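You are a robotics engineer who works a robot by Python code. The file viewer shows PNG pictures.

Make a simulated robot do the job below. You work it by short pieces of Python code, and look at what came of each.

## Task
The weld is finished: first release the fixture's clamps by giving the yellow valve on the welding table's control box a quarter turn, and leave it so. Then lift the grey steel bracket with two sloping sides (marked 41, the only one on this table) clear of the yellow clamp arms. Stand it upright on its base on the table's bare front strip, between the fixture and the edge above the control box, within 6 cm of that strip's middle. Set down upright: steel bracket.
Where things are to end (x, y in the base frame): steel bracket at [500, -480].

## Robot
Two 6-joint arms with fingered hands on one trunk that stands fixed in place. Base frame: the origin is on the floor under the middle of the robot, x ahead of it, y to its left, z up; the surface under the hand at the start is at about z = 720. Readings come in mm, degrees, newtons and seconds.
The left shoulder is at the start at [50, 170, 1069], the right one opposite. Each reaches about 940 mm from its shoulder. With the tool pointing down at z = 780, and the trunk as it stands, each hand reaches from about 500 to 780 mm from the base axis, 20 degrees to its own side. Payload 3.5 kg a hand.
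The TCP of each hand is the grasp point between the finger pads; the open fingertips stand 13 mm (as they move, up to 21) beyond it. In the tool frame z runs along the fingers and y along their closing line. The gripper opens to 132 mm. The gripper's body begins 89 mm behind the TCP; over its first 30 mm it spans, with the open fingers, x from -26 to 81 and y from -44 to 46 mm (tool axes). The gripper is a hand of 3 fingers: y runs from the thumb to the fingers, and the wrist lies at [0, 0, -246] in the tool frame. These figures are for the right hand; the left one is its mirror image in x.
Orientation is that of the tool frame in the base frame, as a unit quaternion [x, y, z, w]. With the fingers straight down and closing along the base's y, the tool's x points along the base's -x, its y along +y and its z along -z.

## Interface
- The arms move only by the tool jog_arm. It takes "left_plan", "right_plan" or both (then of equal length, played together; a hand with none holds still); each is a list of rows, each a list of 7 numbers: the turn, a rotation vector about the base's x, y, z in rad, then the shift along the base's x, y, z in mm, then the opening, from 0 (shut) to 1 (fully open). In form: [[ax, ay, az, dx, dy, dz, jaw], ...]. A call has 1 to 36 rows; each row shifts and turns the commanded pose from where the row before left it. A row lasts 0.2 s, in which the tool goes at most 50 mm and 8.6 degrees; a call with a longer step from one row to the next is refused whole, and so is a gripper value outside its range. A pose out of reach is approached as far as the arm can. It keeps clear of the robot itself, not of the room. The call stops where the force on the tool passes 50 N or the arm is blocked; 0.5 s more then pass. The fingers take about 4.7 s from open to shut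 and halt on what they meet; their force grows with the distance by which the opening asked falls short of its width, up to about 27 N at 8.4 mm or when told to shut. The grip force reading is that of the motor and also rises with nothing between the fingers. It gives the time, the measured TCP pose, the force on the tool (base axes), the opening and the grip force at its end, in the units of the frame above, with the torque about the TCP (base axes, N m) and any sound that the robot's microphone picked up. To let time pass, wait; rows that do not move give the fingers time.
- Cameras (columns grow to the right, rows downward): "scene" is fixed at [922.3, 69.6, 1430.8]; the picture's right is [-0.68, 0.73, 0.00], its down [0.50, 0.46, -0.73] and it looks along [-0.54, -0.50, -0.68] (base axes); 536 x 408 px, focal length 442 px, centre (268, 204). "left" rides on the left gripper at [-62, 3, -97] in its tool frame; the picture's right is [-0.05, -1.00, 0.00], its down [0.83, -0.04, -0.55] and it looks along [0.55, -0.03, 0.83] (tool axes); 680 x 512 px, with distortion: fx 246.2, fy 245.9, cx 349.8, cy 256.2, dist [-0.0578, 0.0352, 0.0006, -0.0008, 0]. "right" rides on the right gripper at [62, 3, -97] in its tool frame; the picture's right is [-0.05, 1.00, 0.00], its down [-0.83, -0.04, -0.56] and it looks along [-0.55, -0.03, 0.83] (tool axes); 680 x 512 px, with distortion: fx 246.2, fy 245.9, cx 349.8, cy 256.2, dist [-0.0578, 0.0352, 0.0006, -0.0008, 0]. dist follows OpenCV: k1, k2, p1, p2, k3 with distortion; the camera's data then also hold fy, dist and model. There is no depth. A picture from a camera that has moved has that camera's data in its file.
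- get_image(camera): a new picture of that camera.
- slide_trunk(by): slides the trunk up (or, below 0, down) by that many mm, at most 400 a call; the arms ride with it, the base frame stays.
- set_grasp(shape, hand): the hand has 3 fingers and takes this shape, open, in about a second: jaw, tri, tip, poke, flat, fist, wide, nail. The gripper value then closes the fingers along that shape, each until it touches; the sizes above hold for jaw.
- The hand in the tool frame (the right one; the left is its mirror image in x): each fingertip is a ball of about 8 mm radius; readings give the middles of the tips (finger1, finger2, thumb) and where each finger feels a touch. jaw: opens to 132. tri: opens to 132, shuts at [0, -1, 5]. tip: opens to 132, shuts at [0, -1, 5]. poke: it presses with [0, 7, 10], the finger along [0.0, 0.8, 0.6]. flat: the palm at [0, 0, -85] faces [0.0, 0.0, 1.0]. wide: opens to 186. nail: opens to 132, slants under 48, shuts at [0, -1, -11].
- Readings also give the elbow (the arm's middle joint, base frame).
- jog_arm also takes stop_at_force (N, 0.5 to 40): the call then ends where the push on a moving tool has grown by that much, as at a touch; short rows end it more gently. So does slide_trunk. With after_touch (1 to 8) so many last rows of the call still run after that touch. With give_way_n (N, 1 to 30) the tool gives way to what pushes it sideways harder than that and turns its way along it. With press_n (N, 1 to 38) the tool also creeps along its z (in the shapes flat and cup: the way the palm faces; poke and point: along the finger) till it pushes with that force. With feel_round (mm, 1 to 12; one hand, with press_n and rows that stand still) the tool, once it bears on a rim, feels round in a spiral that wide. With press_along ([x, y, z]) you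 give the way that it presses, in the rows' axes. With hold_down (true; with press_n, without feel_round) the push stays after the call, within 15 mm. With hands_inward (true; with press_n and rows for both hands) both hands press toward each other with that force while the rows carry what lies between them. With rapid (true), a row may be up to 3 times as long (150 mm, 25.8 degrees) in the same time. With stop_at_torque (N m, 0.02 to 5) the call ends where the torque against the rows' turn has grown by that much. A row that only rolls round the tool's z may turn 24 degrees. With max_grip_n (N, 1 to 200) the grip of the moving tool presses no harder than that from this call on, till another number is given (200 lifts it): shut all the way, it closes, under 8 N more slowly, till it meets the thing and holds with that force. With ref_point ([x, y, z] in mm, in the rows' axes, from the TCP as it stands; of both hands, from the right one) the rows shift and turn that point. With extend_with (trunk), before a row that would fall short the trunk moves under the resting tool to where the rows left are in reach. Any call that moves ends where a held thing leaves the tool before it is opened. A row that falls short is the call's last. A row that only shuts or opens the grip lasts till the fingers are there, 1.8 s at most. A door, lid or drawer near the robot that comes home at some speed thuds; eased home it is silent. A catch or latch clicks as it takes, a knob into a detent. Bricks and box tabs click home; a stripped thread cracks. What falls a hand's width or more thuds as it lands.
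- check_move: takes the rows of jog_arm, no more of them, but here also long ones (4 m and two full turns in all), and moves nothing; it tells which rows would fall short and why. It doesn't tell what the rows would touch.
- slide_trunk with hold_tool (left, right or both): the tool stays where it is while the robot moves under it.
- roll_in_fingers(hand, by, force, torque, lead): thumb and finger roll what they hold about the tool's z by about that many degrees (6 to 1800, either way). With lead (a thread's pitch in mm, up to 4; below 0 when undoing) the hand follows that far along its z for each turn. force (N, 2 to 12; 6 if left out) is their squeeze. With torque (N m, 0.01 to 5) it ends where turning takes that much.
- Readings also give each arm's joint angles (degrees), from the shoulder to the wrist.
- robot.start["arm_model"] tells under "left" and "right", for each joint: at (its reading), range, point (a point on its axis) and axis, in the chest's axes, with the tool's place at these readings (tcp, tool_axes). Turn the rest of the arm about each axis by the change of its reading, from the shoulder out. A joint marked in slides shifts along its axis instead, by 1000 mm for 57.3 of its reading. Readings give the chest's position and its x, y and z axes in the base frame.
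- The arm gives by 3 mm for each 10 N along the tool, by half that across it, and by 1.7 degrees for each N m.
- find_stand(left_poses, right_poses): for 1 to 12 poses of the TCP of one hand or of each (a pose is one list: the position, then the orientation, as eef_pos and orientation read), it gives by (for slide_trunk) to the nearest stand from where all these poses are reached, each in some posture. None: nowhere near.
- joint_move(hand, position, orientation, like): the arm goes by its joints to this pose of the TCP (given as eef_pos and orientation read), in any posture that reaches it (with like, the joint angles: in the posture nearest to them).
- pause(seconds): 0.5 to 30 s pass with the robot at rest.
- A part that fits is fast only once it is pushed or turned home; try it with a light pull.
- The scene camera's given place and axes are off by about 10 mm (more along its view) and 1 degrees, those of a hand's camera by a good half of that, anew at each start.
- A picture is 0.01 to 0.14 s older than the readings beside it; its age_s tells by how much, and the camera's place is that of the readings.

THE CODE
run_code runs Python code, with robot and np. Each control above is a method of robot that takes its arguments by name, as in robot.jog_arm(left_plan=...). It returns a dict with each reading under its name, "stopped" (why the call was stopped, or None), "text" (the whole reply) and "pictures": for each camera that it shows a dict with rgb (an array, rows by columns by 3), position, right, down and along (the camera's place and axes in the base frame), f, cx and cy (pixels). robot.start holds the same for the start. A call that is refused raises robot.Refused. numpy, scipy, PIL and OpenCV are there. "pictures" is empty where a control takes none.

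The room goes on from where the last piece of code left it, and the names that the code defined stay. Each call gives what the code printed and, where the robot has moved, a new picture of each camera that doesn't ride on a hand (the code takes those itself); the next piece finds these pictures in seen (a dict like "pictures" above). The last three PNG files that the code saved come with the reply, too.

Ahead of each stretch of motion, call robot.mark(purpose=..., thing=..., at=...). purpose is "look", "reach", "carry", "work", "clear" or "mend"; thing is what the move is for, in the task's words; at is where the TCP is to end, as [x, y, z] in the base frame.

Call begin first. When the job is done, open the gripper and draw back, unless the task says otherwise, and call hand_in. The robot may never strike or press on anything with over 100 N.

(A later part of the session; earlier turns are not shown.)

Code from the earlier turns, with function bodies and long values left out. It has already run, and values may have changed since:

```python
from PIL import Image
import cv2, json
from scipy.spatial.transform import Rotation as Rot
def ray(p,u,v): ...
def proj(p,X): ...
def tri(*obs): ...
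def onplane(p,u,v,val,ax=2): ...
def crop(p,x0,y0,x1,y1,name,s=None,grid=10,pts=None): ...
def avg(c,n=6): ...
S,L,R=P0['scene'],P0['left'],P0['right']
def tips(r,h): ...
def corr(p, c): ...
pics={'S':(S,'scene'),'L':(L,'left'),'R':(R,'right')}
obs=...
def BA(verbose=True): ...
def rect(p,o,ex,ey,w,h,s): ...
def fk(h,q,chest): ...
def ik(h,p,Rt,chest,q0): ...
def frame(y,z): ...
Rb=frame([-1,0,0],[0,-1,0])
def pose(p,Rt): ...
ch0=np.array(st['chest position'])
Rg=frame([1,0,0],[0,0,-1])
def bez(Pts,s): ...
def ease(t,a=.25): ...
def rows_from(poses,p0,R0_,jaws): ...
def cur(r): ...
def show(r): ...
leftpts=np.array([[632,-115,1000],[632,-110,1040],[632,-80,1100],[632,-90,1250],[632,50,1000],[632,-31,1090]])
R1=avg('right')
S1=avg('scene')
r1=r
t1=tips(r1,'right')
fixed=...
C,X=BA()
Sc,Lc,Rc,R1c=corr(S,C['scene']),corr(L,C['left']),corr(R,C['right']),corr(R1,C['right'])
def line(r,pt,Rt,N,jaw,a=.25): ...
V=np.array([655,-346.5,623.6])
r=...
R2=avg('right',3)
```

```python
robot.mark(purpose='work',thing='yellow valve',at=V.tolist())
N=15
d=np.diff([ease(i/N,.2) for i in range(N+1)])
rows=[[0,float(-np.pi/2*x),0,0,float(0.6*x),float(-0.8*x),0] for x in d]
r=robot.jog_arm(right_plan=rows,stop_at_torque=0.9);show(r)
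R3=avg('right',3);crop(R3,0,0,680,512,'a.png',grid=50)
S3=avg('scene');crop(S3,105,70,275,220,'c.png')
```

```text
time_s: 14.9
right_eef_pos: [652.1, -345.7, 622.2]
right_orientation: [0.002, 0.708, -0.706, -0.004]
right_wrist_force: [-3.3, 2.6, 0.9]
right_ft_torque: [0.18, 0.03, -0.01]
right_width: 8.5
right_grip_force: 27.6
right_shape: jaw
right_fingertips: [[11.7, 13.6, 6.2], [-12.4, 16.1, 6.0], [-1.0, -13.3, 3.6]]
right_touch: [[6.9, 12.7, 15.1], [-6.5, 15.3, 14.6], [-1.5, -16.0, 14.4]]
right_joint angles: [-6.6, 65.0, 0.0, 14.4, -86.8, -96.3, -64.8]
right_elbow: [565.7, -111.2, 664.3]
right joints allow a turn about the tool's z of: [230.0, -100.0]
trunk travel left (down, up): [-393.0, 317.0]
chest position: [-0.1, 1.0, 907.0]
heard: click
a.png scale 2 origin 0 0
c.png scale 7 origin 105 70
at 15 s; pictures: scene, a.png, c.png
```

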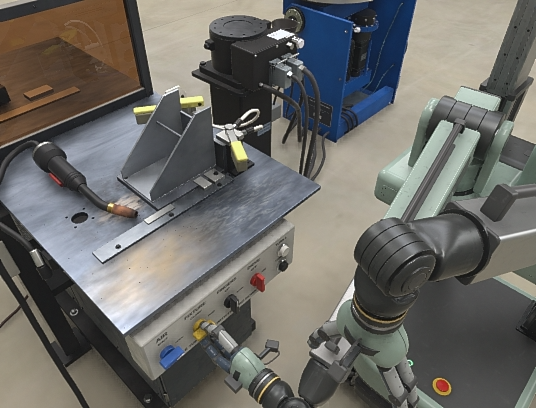

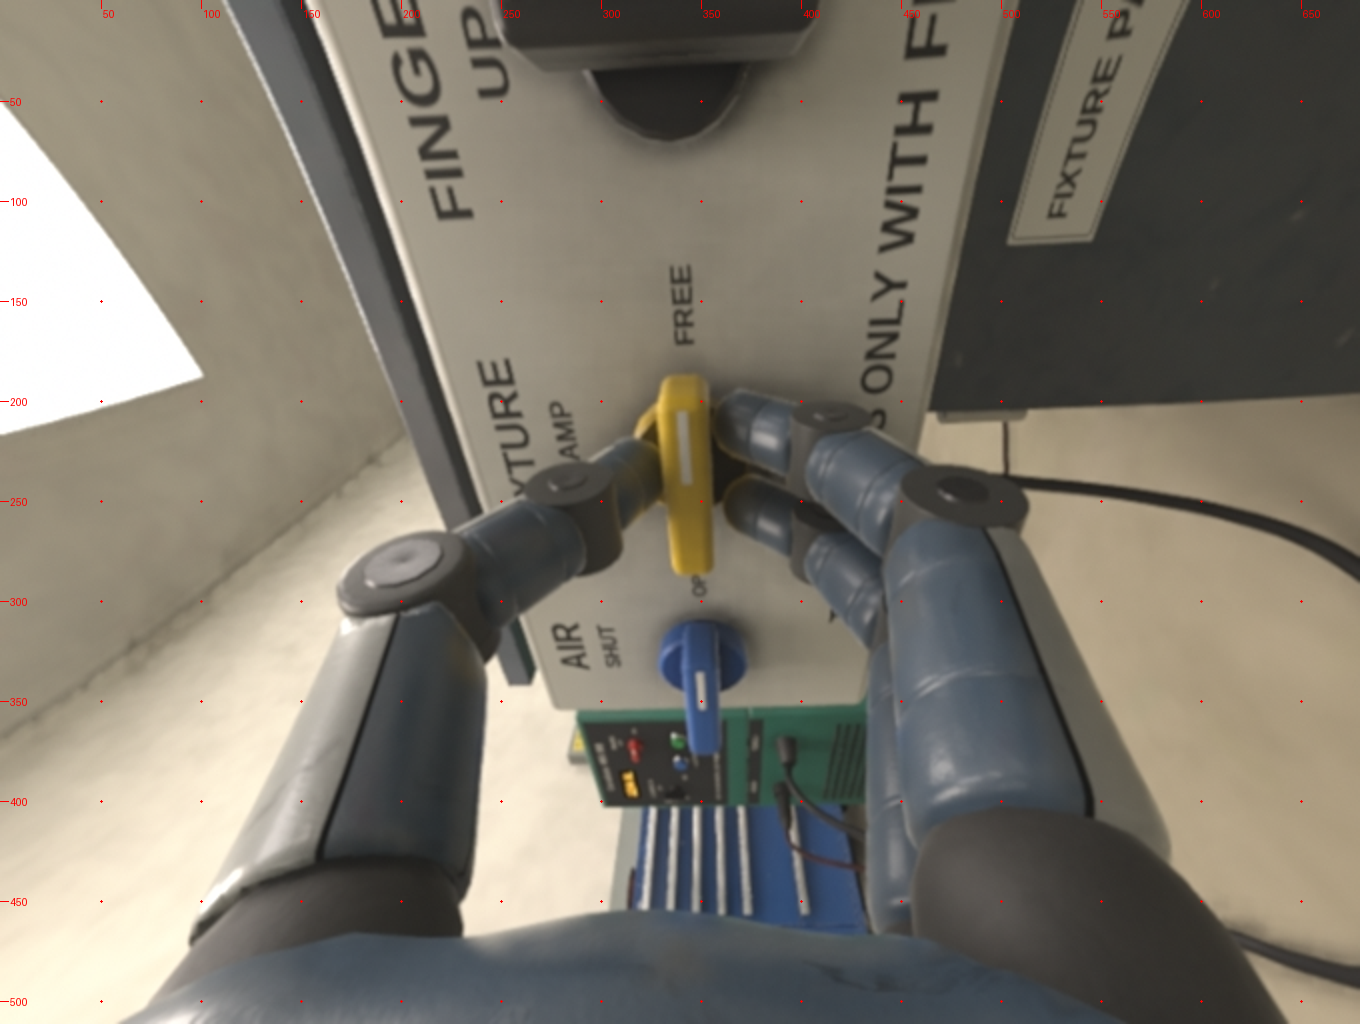

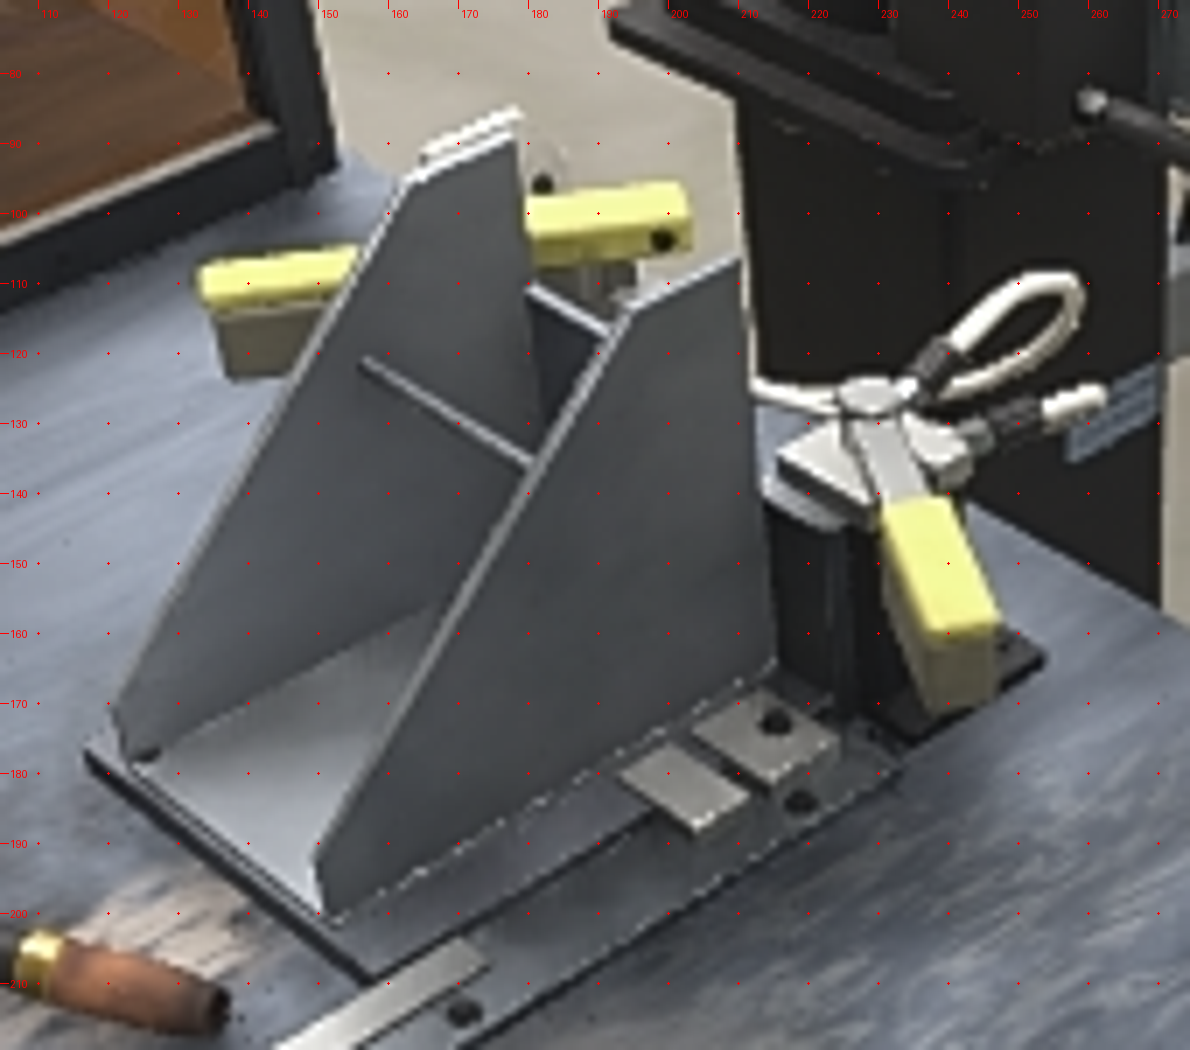

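```python
robot.mark(purpose='clear',thing='yellow valve',at=[653,-297,783])
rows=[[0,0,0,0,0,0,.22]]+[[0,0,0,0,float(50*x),0,.3] for x in np.diff([ease(i/5) for i in range(6)])]
r=robot.jog_arm(right_plan=rows);show(r)
R4=avg('right',3);crop(R4,0,0,680,512,'a.png',grid=50)
if r['stopped'] is None and r['right_eef_pos'][1]>-302:
    r=robot.slide_trunk(by=160);show(r)
R5=avg('right');r5=r;crop(R5,0,0,680,512,'b.png',grid=50)
S5=avg('scene');crop(S5,105,70,275,220,'c.png')
```

```text
time_s: 18.1
right_eef_pos: [654.8, -296.5, 621.4]
right_orientation: [0.002, 0.708, -0.706, -0.004]
right_wrist_force: [-0.3, -0.4, 0.4]
right_ft_torque: [0.0, 0.01, 0.04]
right_width: 38.6
right_grip_force: 0.0
right_shape: jaw
right_fingertips: [[12.4, 27.3, 4.8], [-12.1, 28.4, 5.7], [0.1, -28.7, 4.2]]
right_joint angles: [-11.2, 65.2, 0.0, 14.9, -85.0, -100.4, -64.8]
right_elbow: [568.1, -68.4, 665.4]
right joints allow a turn about the tool's z of: [230.0, -100.0]
trunk travel left (down, up): [-393.0, 317.0]
chest position: [-0.1, 1.1, 907.1]
a.png scale 2 origin 0 0
time_s: 20.6
right_eef_pos: [653.8, -296.2, 780.2]
right_orientation: [0.0, 0.708, -0.707, -0.003]
right_wrist_force: [0.0, -0.3, 0.5]
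right_ft_torque: [0.02, 0.05, -0.01]
right_width: 38.7
right_grip_force: 0.0
right_shape: jaw
right_fingertips: [[12.4, 27.3, 4.8], [-12.1, 28.4, 5.7], [0.1, -28.7, 4.2]]
right_joint angles: [-11.2, 65.3, 0.0, 14.9, -85.1, -100.5, -65.0]
right_elbow: [568.5, -68.3, 825.8]
trunk travel left (down, up): [-553.0, 157.0]
chest position: [-0.9, -0.1, 1065.7]
b.png scale 2 origin 0 0
c.png scale 7 origin 105 70
at 21 s; pictures: scene, a.png, b.png, c.png
```

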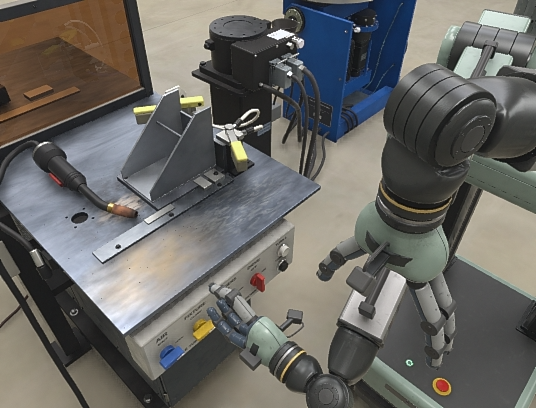

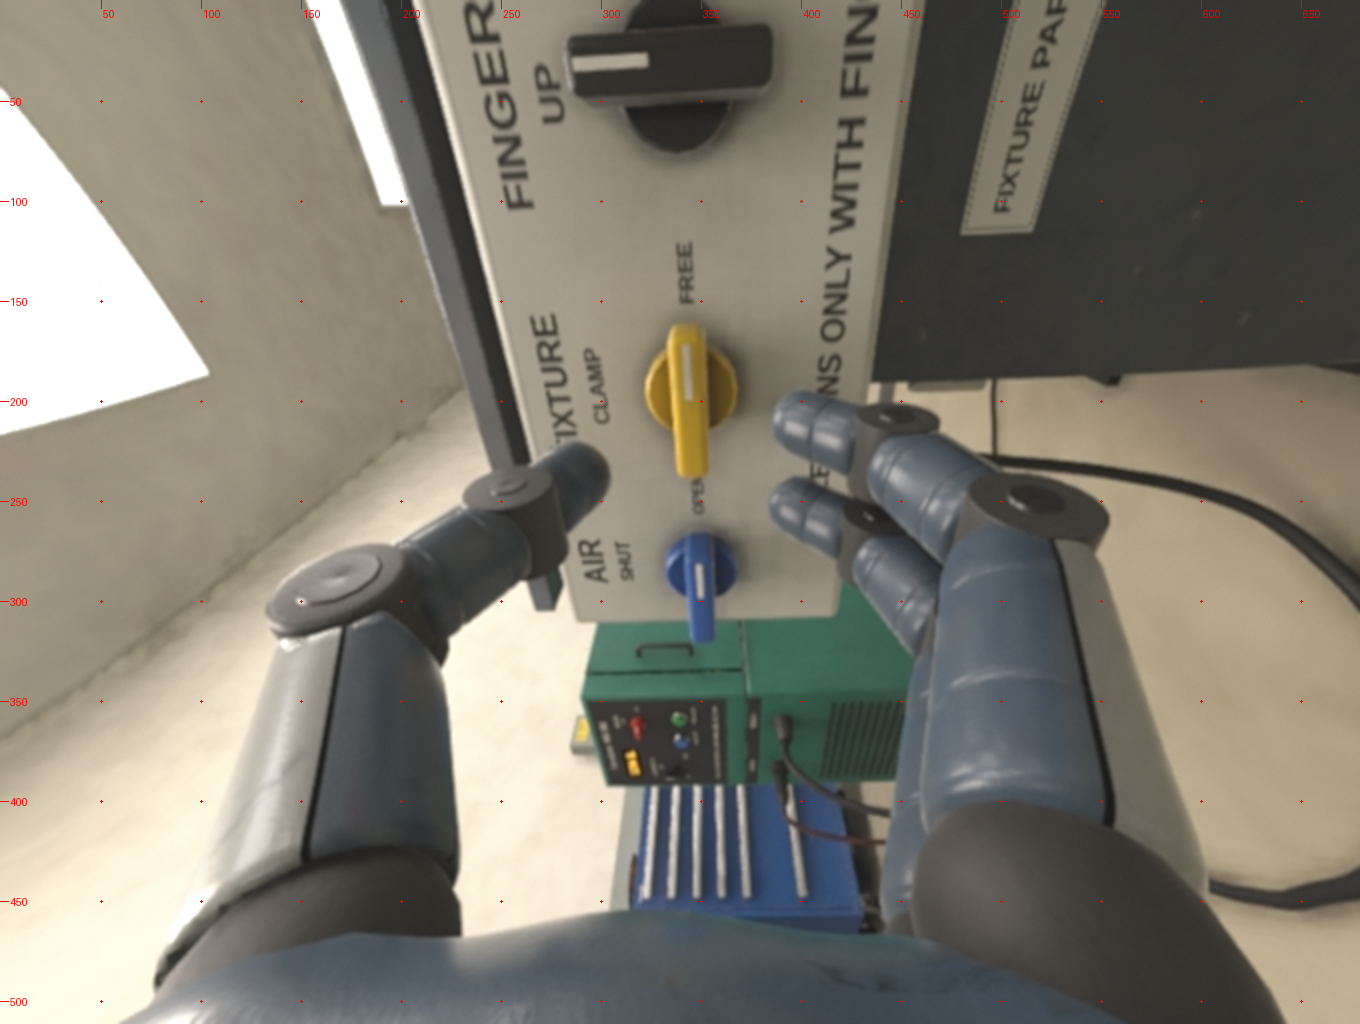

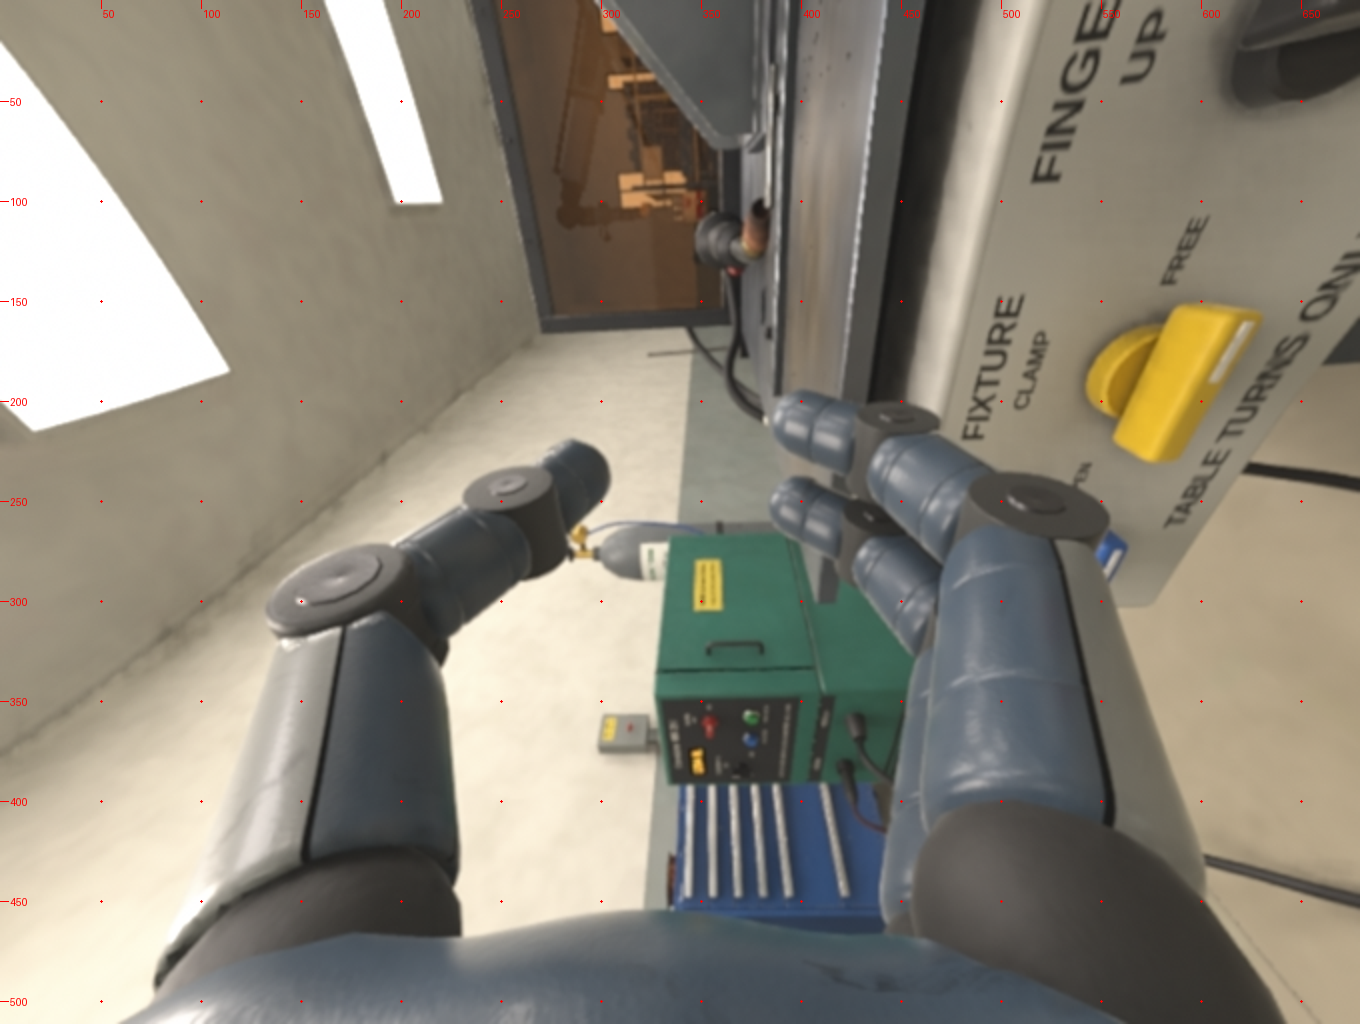

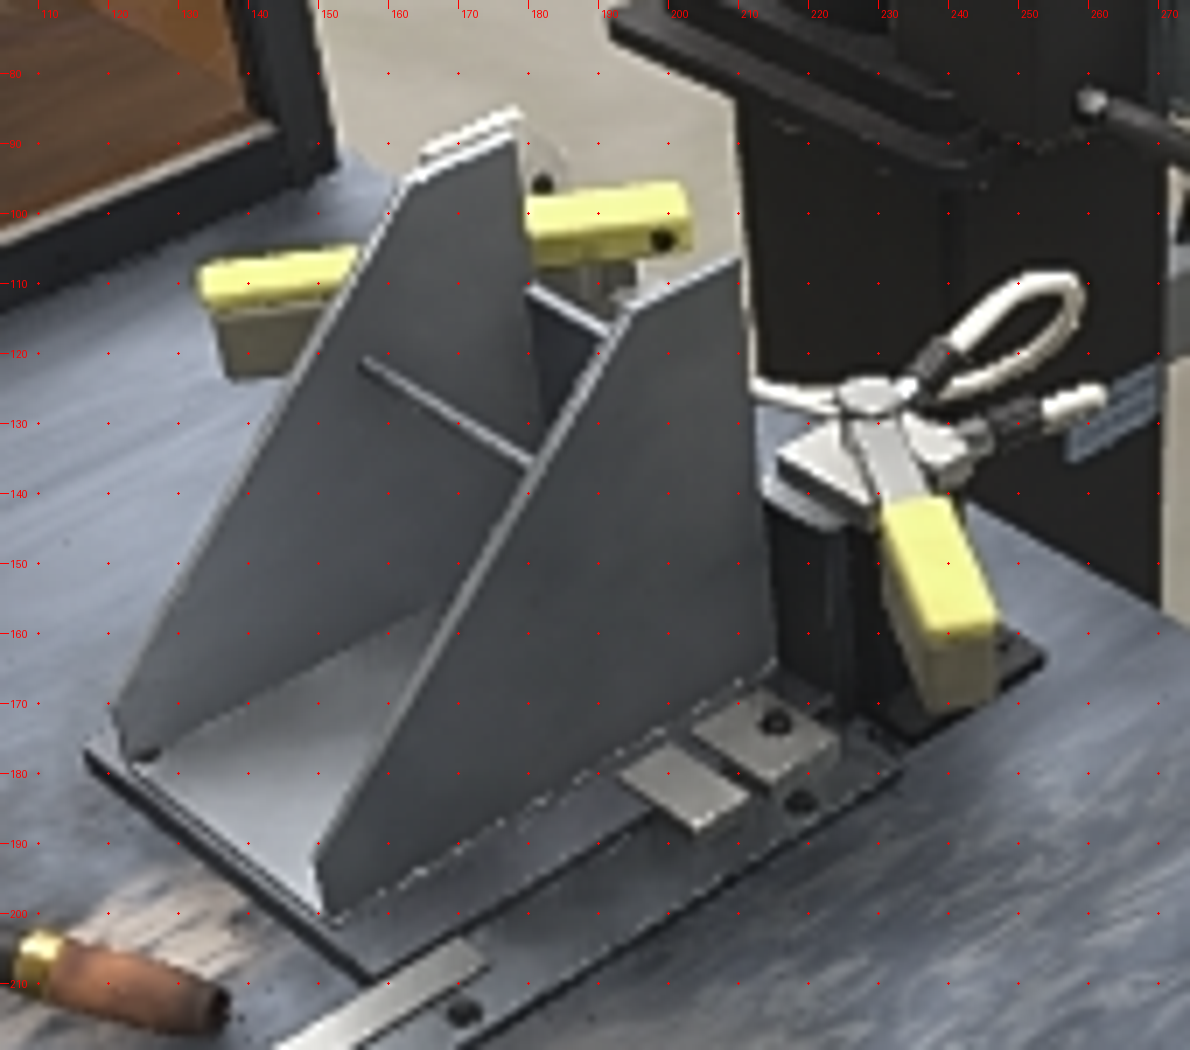

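```python
L5=avg('left');L5c=corr(L5,C['left']);crop(L5,530,170,680,420,'a.png')
print('near arm tip',onplane(Sc,237,160,842),onplane(Sc,247.3,158.5,842),'pivot',onplane(Sc,229,129,842))
print('far arm',onplane(Sc,132.5,107.5,842),onplane(Sc,135,111,842),onplane(Sc,203,99,842))
print('rod',tri((Sc,156,121),(Rc,59,176)),onplane(Rc,160,174,846),onplane(Sc,180,135.5,846))
print('tops',onplane(Sc,162.5,95,902),onplane(Sc,178,88.5,902),onplane(Rc,120.5,147,902))
print('white thing',onplane(Sc,165,91.5,870),onplane(Sc,178.5,85.5,870))
pa,Rra=cur(r);pg=np.array([439.5,-690,925]);wa=pa+Rra.apply([0,0,-246]);wb=pg+[0,0,246]
rv=(Rg*Rra.inv()).as_rotvec();N=26;poses=[];q=r['right_joint angles']
for i in range(1,N+1):
    s=ease(i/N);Rs=Rot.from_rotvec(rv*bez([0,.15,.6,1],s))*Rra
    w=bez([wa,[660,-290,800],[590,-420,1270],wb],s);p=w+Rs.apply([0,0,246]);poses.append((p,Rs))
    q=ik('right',p,Rs,ch0,q);print(p.round(),w.round(),q.round(),np.linalg.norm(leftpts-w,axis=1).min().round())
rows=rows_from(poses,pa,Rra,.3)
print(robot.check_move(right_plan=rows)['text'])
```

```text
a.png scale 4 origin 530 170
near arm tip [ 408.  -499.9  842. ] [ 388.8 -487.6  842. ] pivot [ 337.4 -600.8  842. ]
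far arm [ 439.2 -847.2  842. ] [ 444.6 -828.5  842. ] [ 288.3 -752.1  842. ]
rod (array([ 439.6, -747.2,  846.4]), [0.1, 0.1]) [ 440.5 -661.4  846. ] [ 438.  -657.6  846. ]
tops [ 407.9 -749.7  902. ] [ 363.  -748.4  902. ] [ 411.  -633.2  902. ]
white thing [ 361.1 -810.   870. ] [ 317.7 -810.4  870. ]
[ 653. -299.  780.] [655. -53. 781.] [ -11.   65.   -0.   15.  -85. -100.  -65.] 229.0
[ 652. -307.  779.] [655. -61. 782.] [ -10.   65.    0.   15.  -85. -100.  -64.] 226.0
[ 649. -321.  779.] [655. -75. 784.] [ -9.  65.  -0.  15. -84. -99. -64.] 221.0
[ 645. -340.  779.] [655. -94. 789.] [ -7.  65.  -0.  14. -84. -98. -63.] 213.0
[ 638. -363.  782.] [ 654. -118.  798.] [ -5.  66.  -0.  14. -83. -96. -62.] 203.0
[ 629. -390.  788.] [ 652. -146.  813.] [ -2.  67.  -0.  13. -81. -95. -61.] 191.0
[ 616. -419.  797.] [ 649. -178.  835.] [  1.  69.   0.  13. -79. -93. -60.] 178.0
[ 603. -446.  809.] [ 645. -210.  860.] [  4.  71.   0.  12. -77. -92. -60.] 169.0
[ 588. -471.  823.] [ 640. -240.  889.] [  7.  73.   0.  11. -73. -91. -60.] 167.0
[ 572. -494.  838.] [ 633. -270.  920.] [ 10.  76.   0.  11. -70. -90. -60.] 174.0
[ 557. -514.  854.] [ 625. -300.  953.] [ 13.  79.   0.  10. -66. -90. -61.] 191.0
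[ 541. -532.  870.] [ 616. -329.  987.] [ 16.  82.   0.  10. -61. -90. -61.] 215.0
[ 526. -548.  885.] [ 606. -359. 1020.] [ 19.  85.   0.  10. -56. -91. -62.] 246.0
[ 512. -563.  900.] [ 594. -389. 1053.] [ 22.  88.   0.  10. -51. -92. -62.] 281.0
[ 499. -576.  913.] [ 581. -419. 1083.] [ 25.  91.  -0.  10. -46. -93. -62.] 316.0
[ 487. -588.  925.] [ 567. -450. 1112.] [ 28.  94.  -0.  10. -41. -94. -62.] 353.0
[ 477. -600.  934.] [ 552. -481. 1136.] [ 32.  97.  -0.  10. -35. -96. -61.] 392.0
[ 468. -611.  941.] [ 535. -514. 1157.] [ 35.  98.   0.  10. -29. -97. -60.] 432.0
[ 460. -624.  945.] [ 517. -548. 1172.] [ 39. 100.   0.  11. -23. -98. -59.] 472.0
[ 454. -638.  946.] [ 499. -583. 1182.] [ 43. 101.   0.  11. -17. -99. -57.] 511.0
[ 449. -652.  944.] [ 482. -614. 1185.] [ 46. 101.  -0.  12. -12. -99. -56.] 545.0
[ 445. -664.  939.] [ 467. -640. 1183.] [  48.  100.    0.   13.   -8. -100.  -55.] 574.0
[ 443. -675.  934.] [ 455. -662. 1179.] [ 50. 100.   0.  13.  -4. -99. -54.] 596.0
[ 441. -683.  929.] [ 447. -677. 1175.] [ 52.  99.   0.  13.  -2. -99. -54.] 612.0
[ 440. -688.  926.] [ 441. -687. 1172.] [ 53.  99.   0.  14.  -0. -99. -53.] 622.0
[ 439. -690.  925.] [ 440. -690. 1171.] [ 53.  99.   0.  14.   0. -99. -53.] 625.0
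max step 7.5 33.0
every row is in reach
right fingertips at the last pose, as now bent (base frame): [[468.0, -679.0, 921.0], [468.0, -703.0, 921.0], [411.0, -690.0, 922.0]]
at 21 s; pictures: scene, a.png
```

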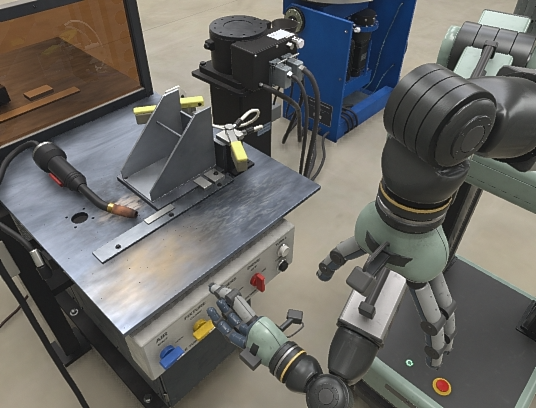

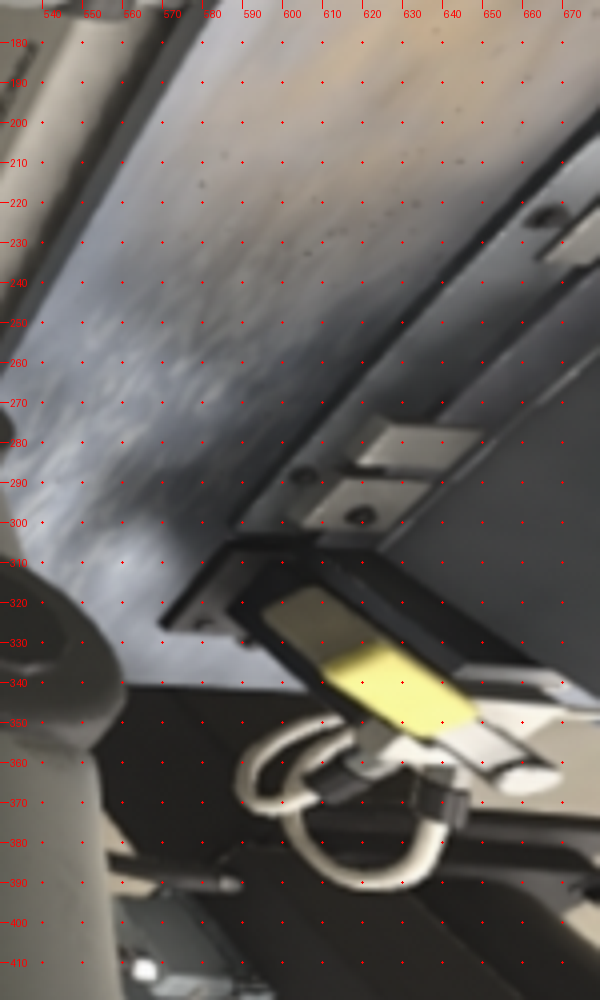

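```python
poses=[]
for i in range(1,N+1):
    s=ease(i/N);Rs=Rot.from_rotvec(rv*bez([0,.12,.6,1],s))*Rra
    w=bez([wa,[660,-290,810],[590,-420,1270],wb],s);poses.append((w+Rs.apply([0,0,246]),Rs))
robot.mark(purpose='reach',thing='steel bracket',at=[440,-690,841])
r=robot.jog_arm(right_plan=rows_from(poses,pa,Rra,.3));show(r)
R6=avg('right');r6=r;R6c=corr(R6,C['right'])
crop(R6,0,0,680,512,'a.png',grid=50,pts=proj(R6c,[[439.6,-747,846.4],[439.6,-690,846.4],[439.6,-635,846.4],[408,-749.7,902],[363,-748.4,902]]))
S6=avg('scene');crop(S6,105,30,275,220,'c.png',pts=proj(Sc,tips(r,'right')))
```

```text
max step 7.6 33.7
time_s: 26.7
right_eef_pos: [439.6, -690.6, 926.3]
right_orientation: [0.71, 0.704, -0.001, -0.002]
right_wrist_force: [0.2, 0.1, 0.5]
right_ft_torque: [-0.01, -0.01, 0.02]
right_width: 38.7
right_grip_force: 0.1
right_shape: jaw
right_fingertips: [[12.4, 27.3, 4.8], [-12.1, 28.4, 5.7], [0.1, -28.7, 4.2]]
right_joint angles: [53.1, 99.3, 0.0, 13.7, -0.2, -99.5, -52.7]
right_elbow: [378.2, -612.9, 1157.1]
right joints allow a turn about the tool's z of: [220.0, -120.0]
trunk travel left (down, up): [-553.0, 157.0]
chest position: [-0.1, -1.9, 1064.7]
a.png scale 2 origin 0 0
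c.png scale 5 origin 105 30
at 27 s; pictures: scene, a.png, c.png
```

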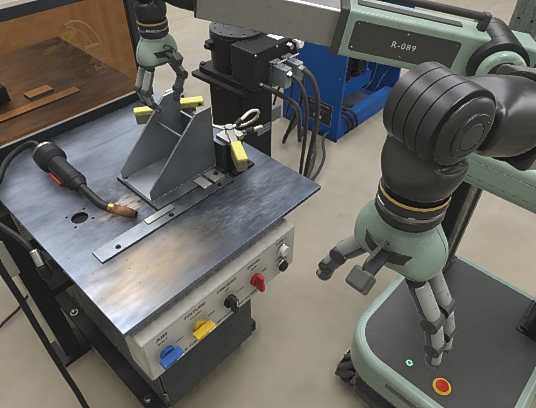

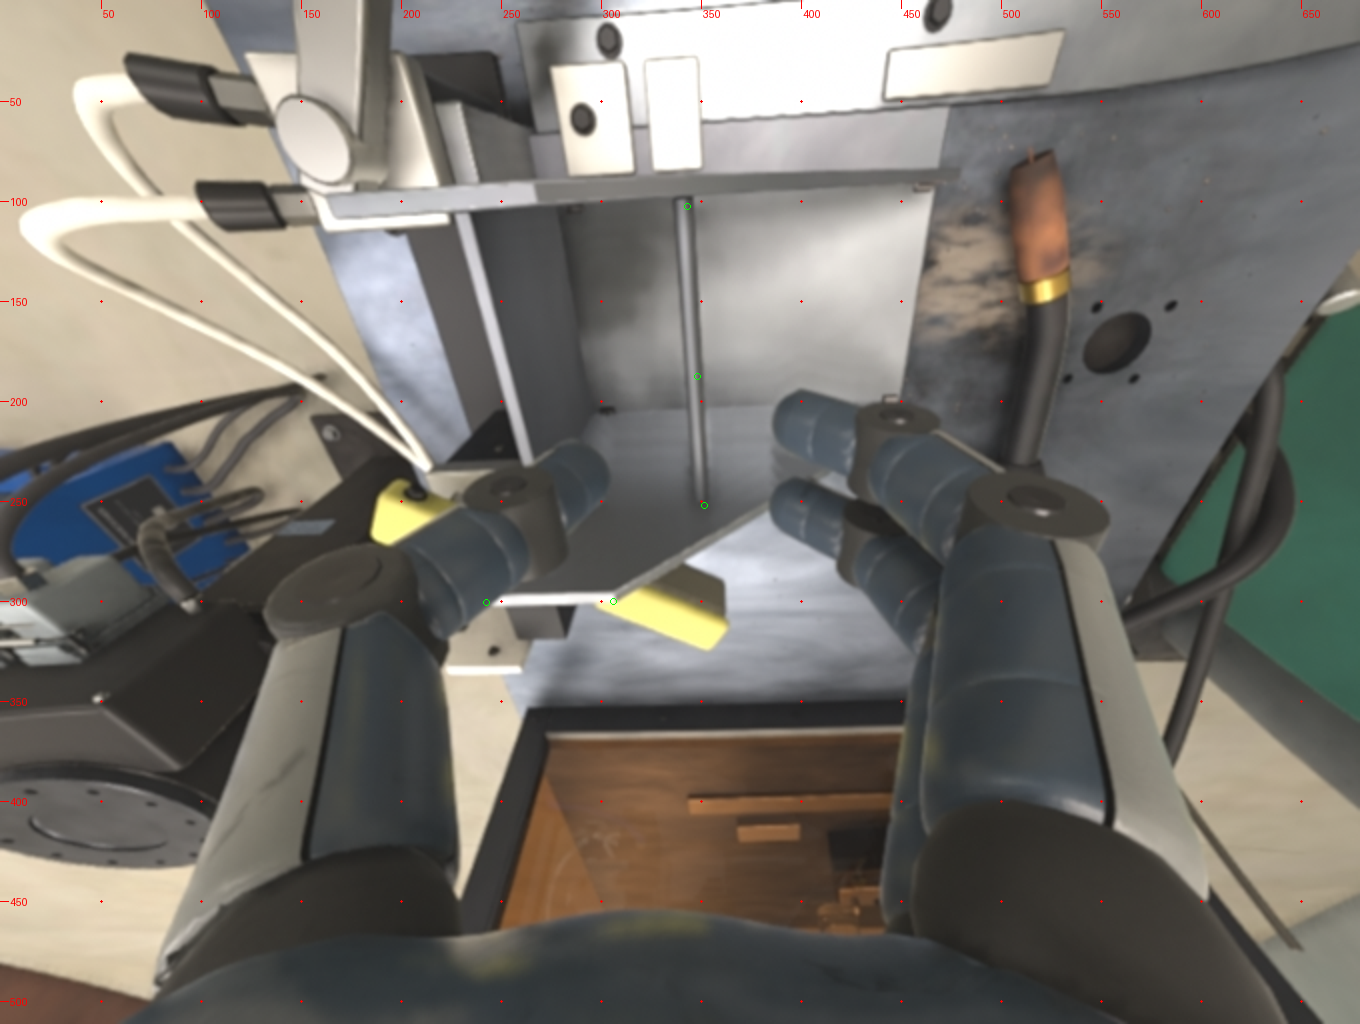

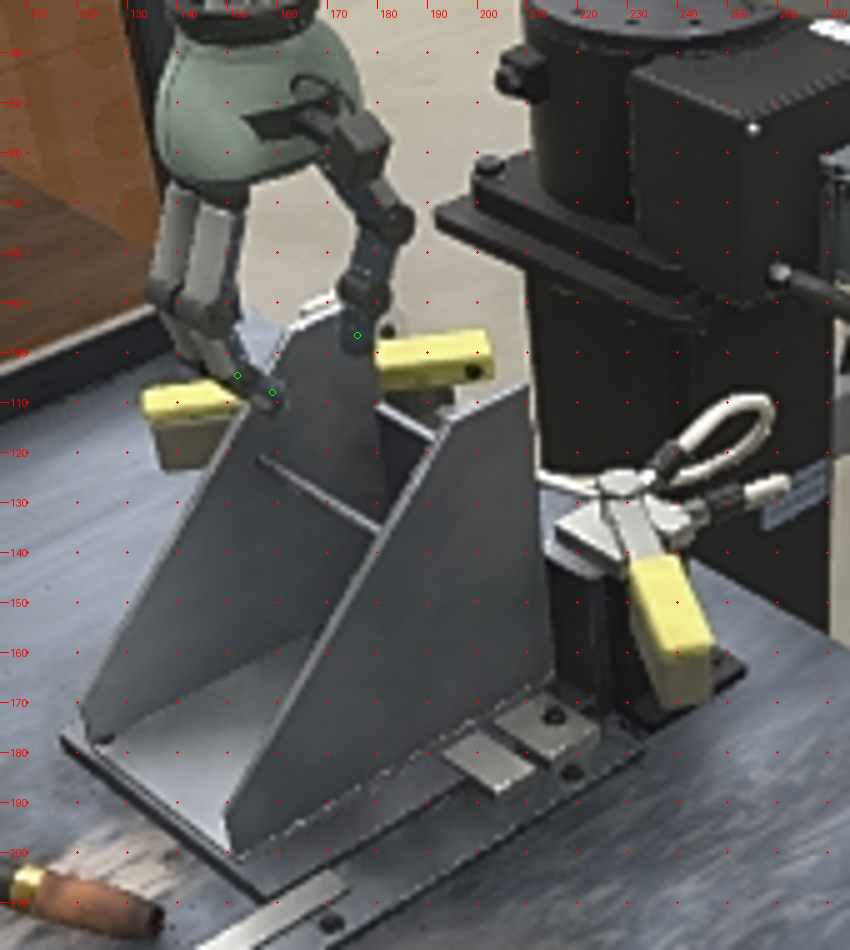

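```python
crop(R6,220,0,500,130,'a.png')
def up(p,x0,y0,x1,y1,s): return cv2.resize(p['rgb'][y0:y1,x0:x1],None,fx=s,fy=s,interpolation=cv2.INTER_CUBIC).astype(float)
a,b=up(S1,105,80,255,225,7),up(S5,105,80,255,225,7)
b*=np.median(a/np.maximum(b,1))
Image.fromarray(np.clip(128+4*(b-a),0,255).astype(np.uint8)).save('b.png')
S6=avg('scene',16)
q=dict(S6);q['rgb']=np.clip((S6['rgb'].astype(float)-15)*1.9,0,255).astype(np.uint8)
crop(q,140,150,245,225,'c.png')
print('rod',tri((Sc,156,121),(Rc,59,176),(R6c,349.5,251)))
print('b4',tri((Sc,215.3,172.7),(Rc,254.7,101),(R6c,291,58.5)),'b3',tri((Sc,219,184),(Rc,284,114),(R6c,304,19.5)))
print('tab2 inner +x',tri((Sc,193,180),(Rc,249,152.5),(R6c,350.5,83.5)),'outer',tri((Sc,204.3,188.3),(Rc,283,150.5),(R6c,348,27.5)))
print('tab1 inner +x',tri((Sc,203.5,174),(Rc,241.5,123.5),(R6c,316.5,86)))
print('base corner',tri((Sc,158,209),(Rc,281.5,233),(R6c,473.5,53)))
print('long tab',tri((Sc,174.5,207.5),(Rc,292.5,213),(R6c,443,24.5)),tri((Sc,148.2,223.5),(Rc,300,255.5),(R6c,531.5,14)))
```

```text
a.png scale 5 origin 220 0
c.png scale 13 origin 140 150
rod (array([ 438.9, -746.5,  846.6]), [0.9, 0.7, 1.5])
b4 (array([ 390.7, -599.7,  741.6]), [0.7, 0.0, 0.7]) b3 (array([ 405.1, -572. ,  730.3]), [0.3, 0.4, 0.6])
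tab2 inner +x (array([ 444.4, -621.4,  738. ]), [0.3, 0.5, 0.6]) outer (array([ 444.4, -579.8,  736. ]), [0.2, 0.8, 0.8])
tab1 inner +x (array([ 411.4, -621.6,  737.6]), [0.6, 1.2, 1.0])
base corner (array([ 561.1, -603.9,  732.9]), [0.5, 1.0, 1.4])
long tab (array([ 530.6, -582.6,  730.6]), [1.1, 0.8, 1.9]) (array([ 603.5, -582.3,  732.3]), [0.4, 0.7, 1.0])
at 27 s; pictures: a.png, b.png, c.png
```

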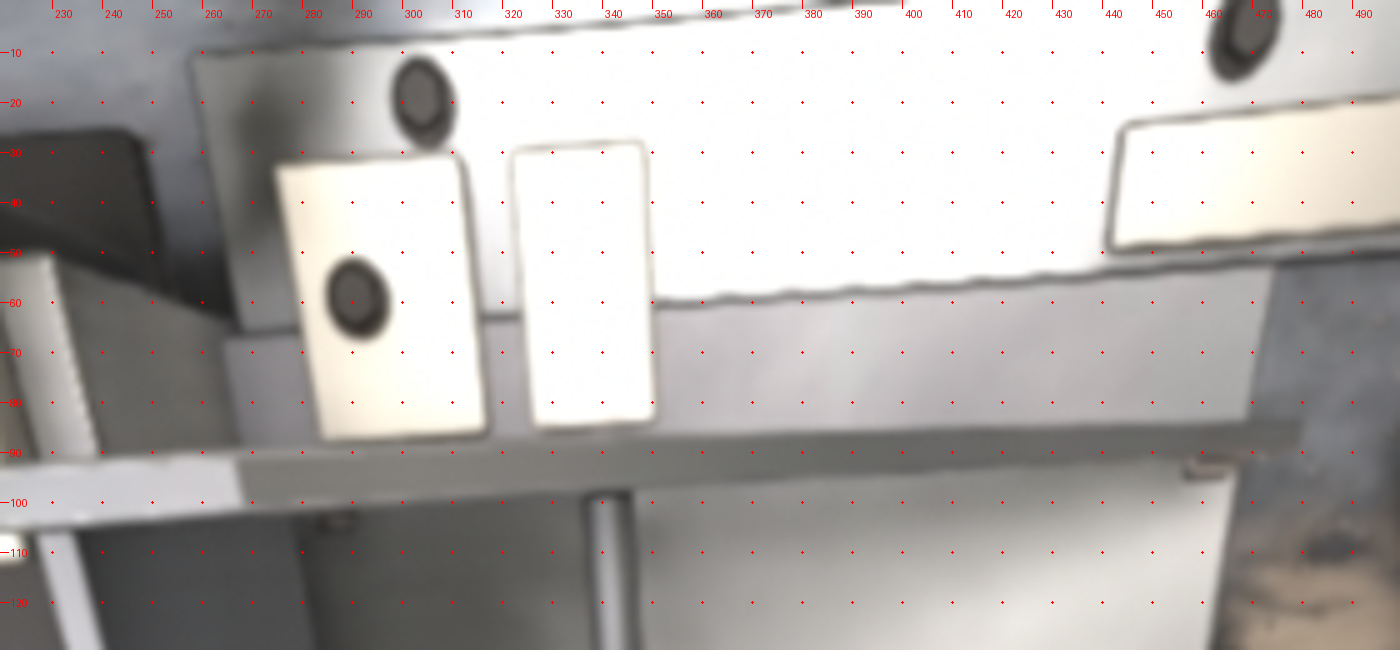

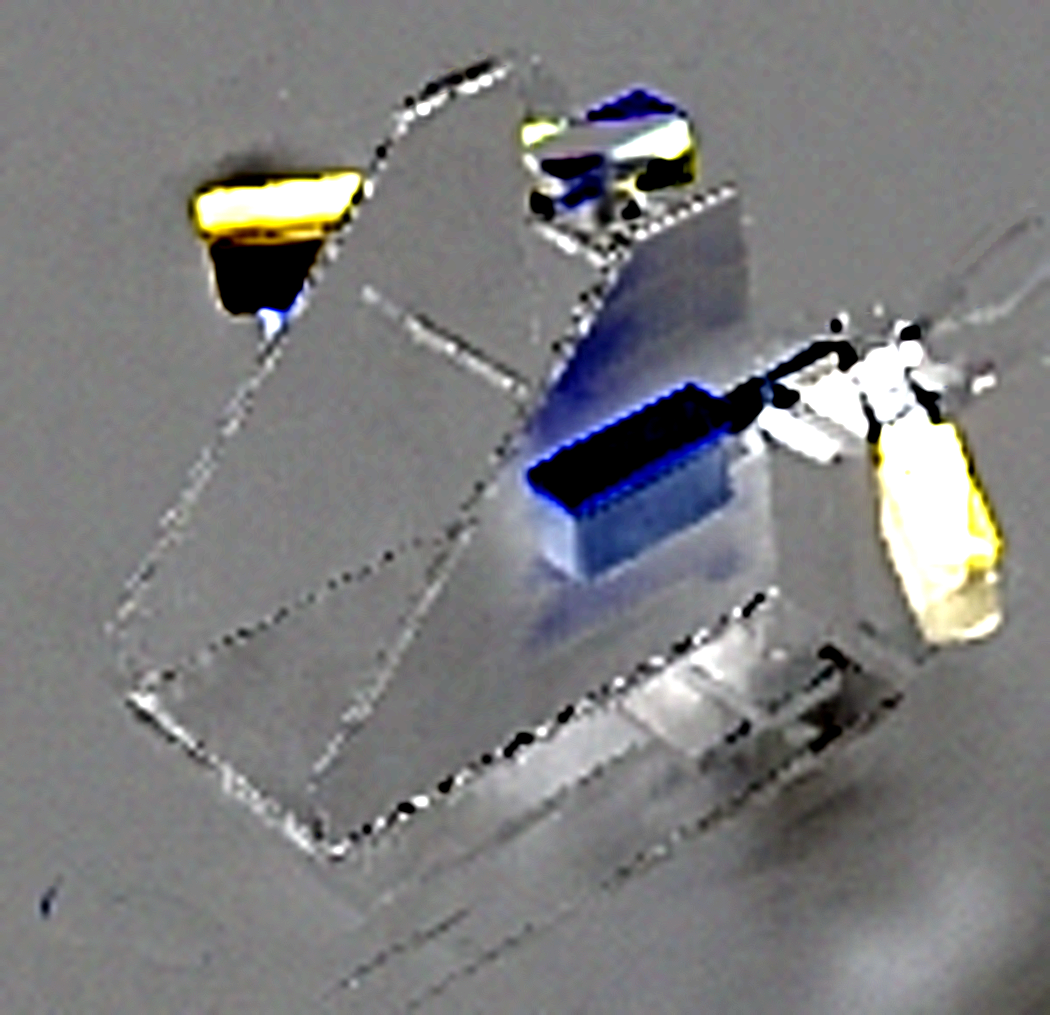

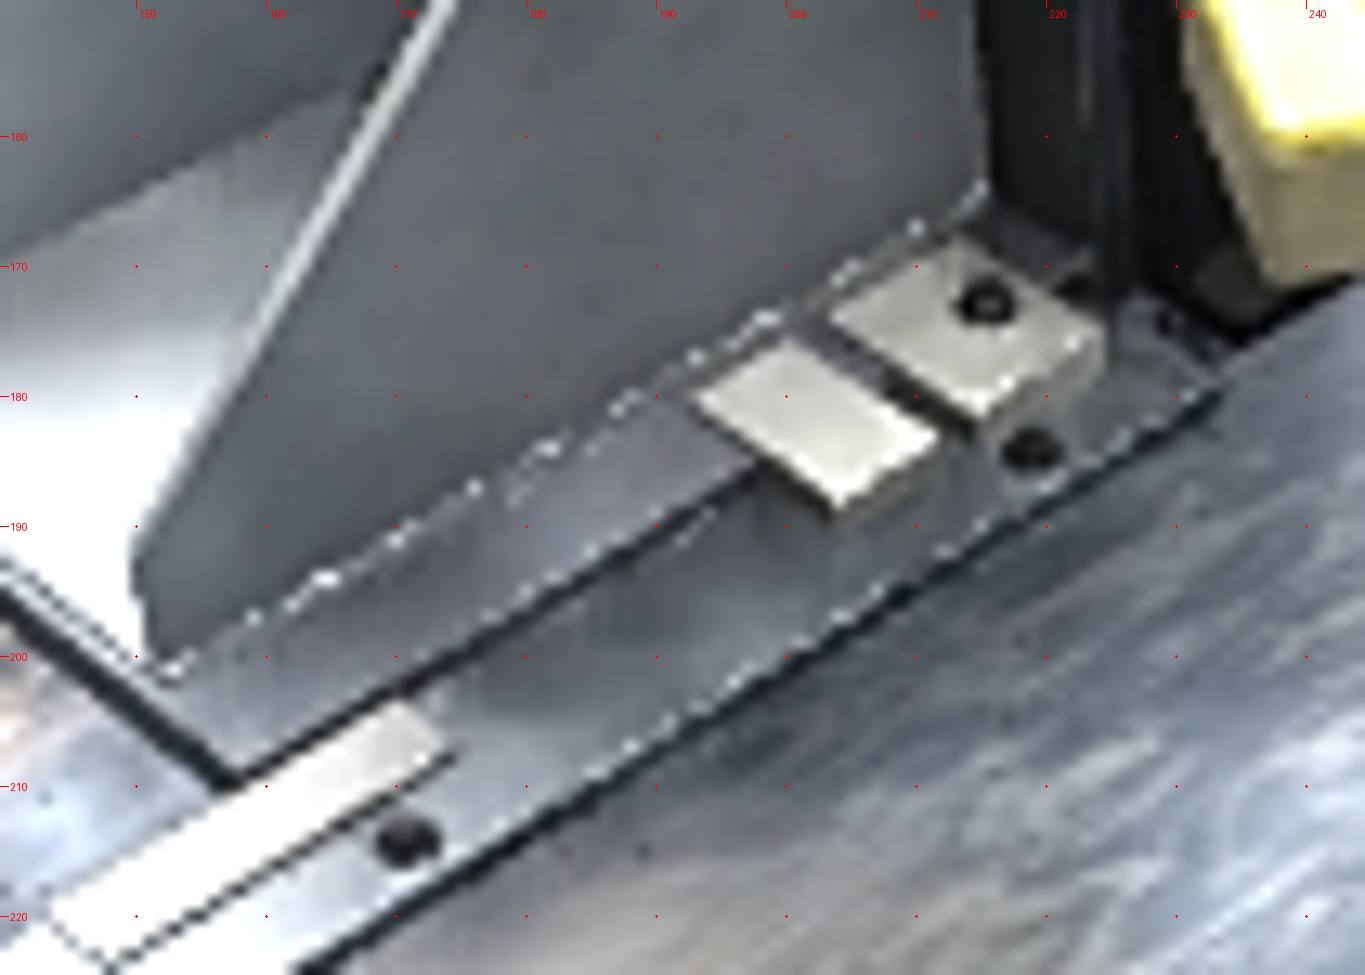

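```python
print('back plate',onplane(R6c,231,107,845),onplane(R6c,262,230,845),'rod',onplane(R6c,341.5,99,846.5),onplane(R6c,346,187,846.5))
G=np.array([438.3,-690.8,842])
robot.mark(purpose='reach',thing='steel bracket',at=G.tolist())
r=robot.jog_arm(right_plan=line(r,G,Rg,8,[.3,.3,.3,.3,.3,.28,.25,.22]));show(r)
if r['stopped'] is None and np.linalg.norm(r['right_wrist_force'])<5:
    r=robot.jog_arm(right_plan=[[0,0,0,0,0,0,0]]*2);show(r)
R7=avg('right',3);r7=r;crop(R7,0,0,680,512,'a.png',grid=50)
S7=avg('scene');crop(S7,105,30,275,220,'c.png',pts=proj(Sc,tips(r,'right')))
```

```text
back plate [ 367.1 -633.4  845. ] [ 365.6 -722.6  845. ] rod [ 438.6 -633.   846.5] [ 438.  -689.3  846.5]
max step 0.1 14.1
time_s: 28.9
right_eef_pos: [439.2, -691.5, 842.3]
right_orientation: [0.707, 0.708, -0.001, 0.002]
right_wrist_force: [-0.2, -0.5, -0.4]
right_ft_torque: [-0.02, 0.01, 0.01]
right_width: 27.6
right_grip_force: 0.0
right_shape: jaw
right_fingertips: [[12.1, 20.8, 5.1], [-12.0, 22.1, 5.1], [-0.1, -21.7, 4.7]]
right_joint angles: [53.1, 92.1, 0.0, 13.1, -0.1, -91.8, -53.2]
right_elbow: [380.2, -609.2, 1087.3]
right joints allow a turn about the tool's z of: [220.0, -110.0]
trunk travel left (down, up): [-553.0, 157.0]
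chest position: [-0.1, -1.9, 1064.7]
time_s: 30.7
right_eef_pos: [437.8, -691.0, 837.9]
right_orientation: [0.707, 0.707, -0.001, 0.001]
right_wrist_force: [-2.9, 0.6, -2.1]
right_mean force: [-0.59, 0.05, -0.24]
right_ft_torque: [0.0, -0.01, 0.01]
right_width: 0.0
right_grip_force: 27.1
right_shape: jaw
right_fingertips: [[12.5, -0.2, 3.6], [-12.5, 0.4, 2.8], [-0.2, -4.5, 1.8]]
right_touch: [-, -, [-0.5, -2.1, -1.4]]
right_joint angles: [53.2, 91.8, 0.0, 13.1, -0.1, -91.6, -53.2]
right_elbow: [378.6, -606.6, 1082.7]
right joints allow a turn about the tool's z of: [220.0, -110.0]
trunk travel left (down, up): [-553.0, 157.0]
chest position: [0.0, -2.4, 1064.5]
a.png scale 2 origin 0 0
c.png scale 5 origin 105 30
at 31 s; pictures: scene, a.png, c.png
```

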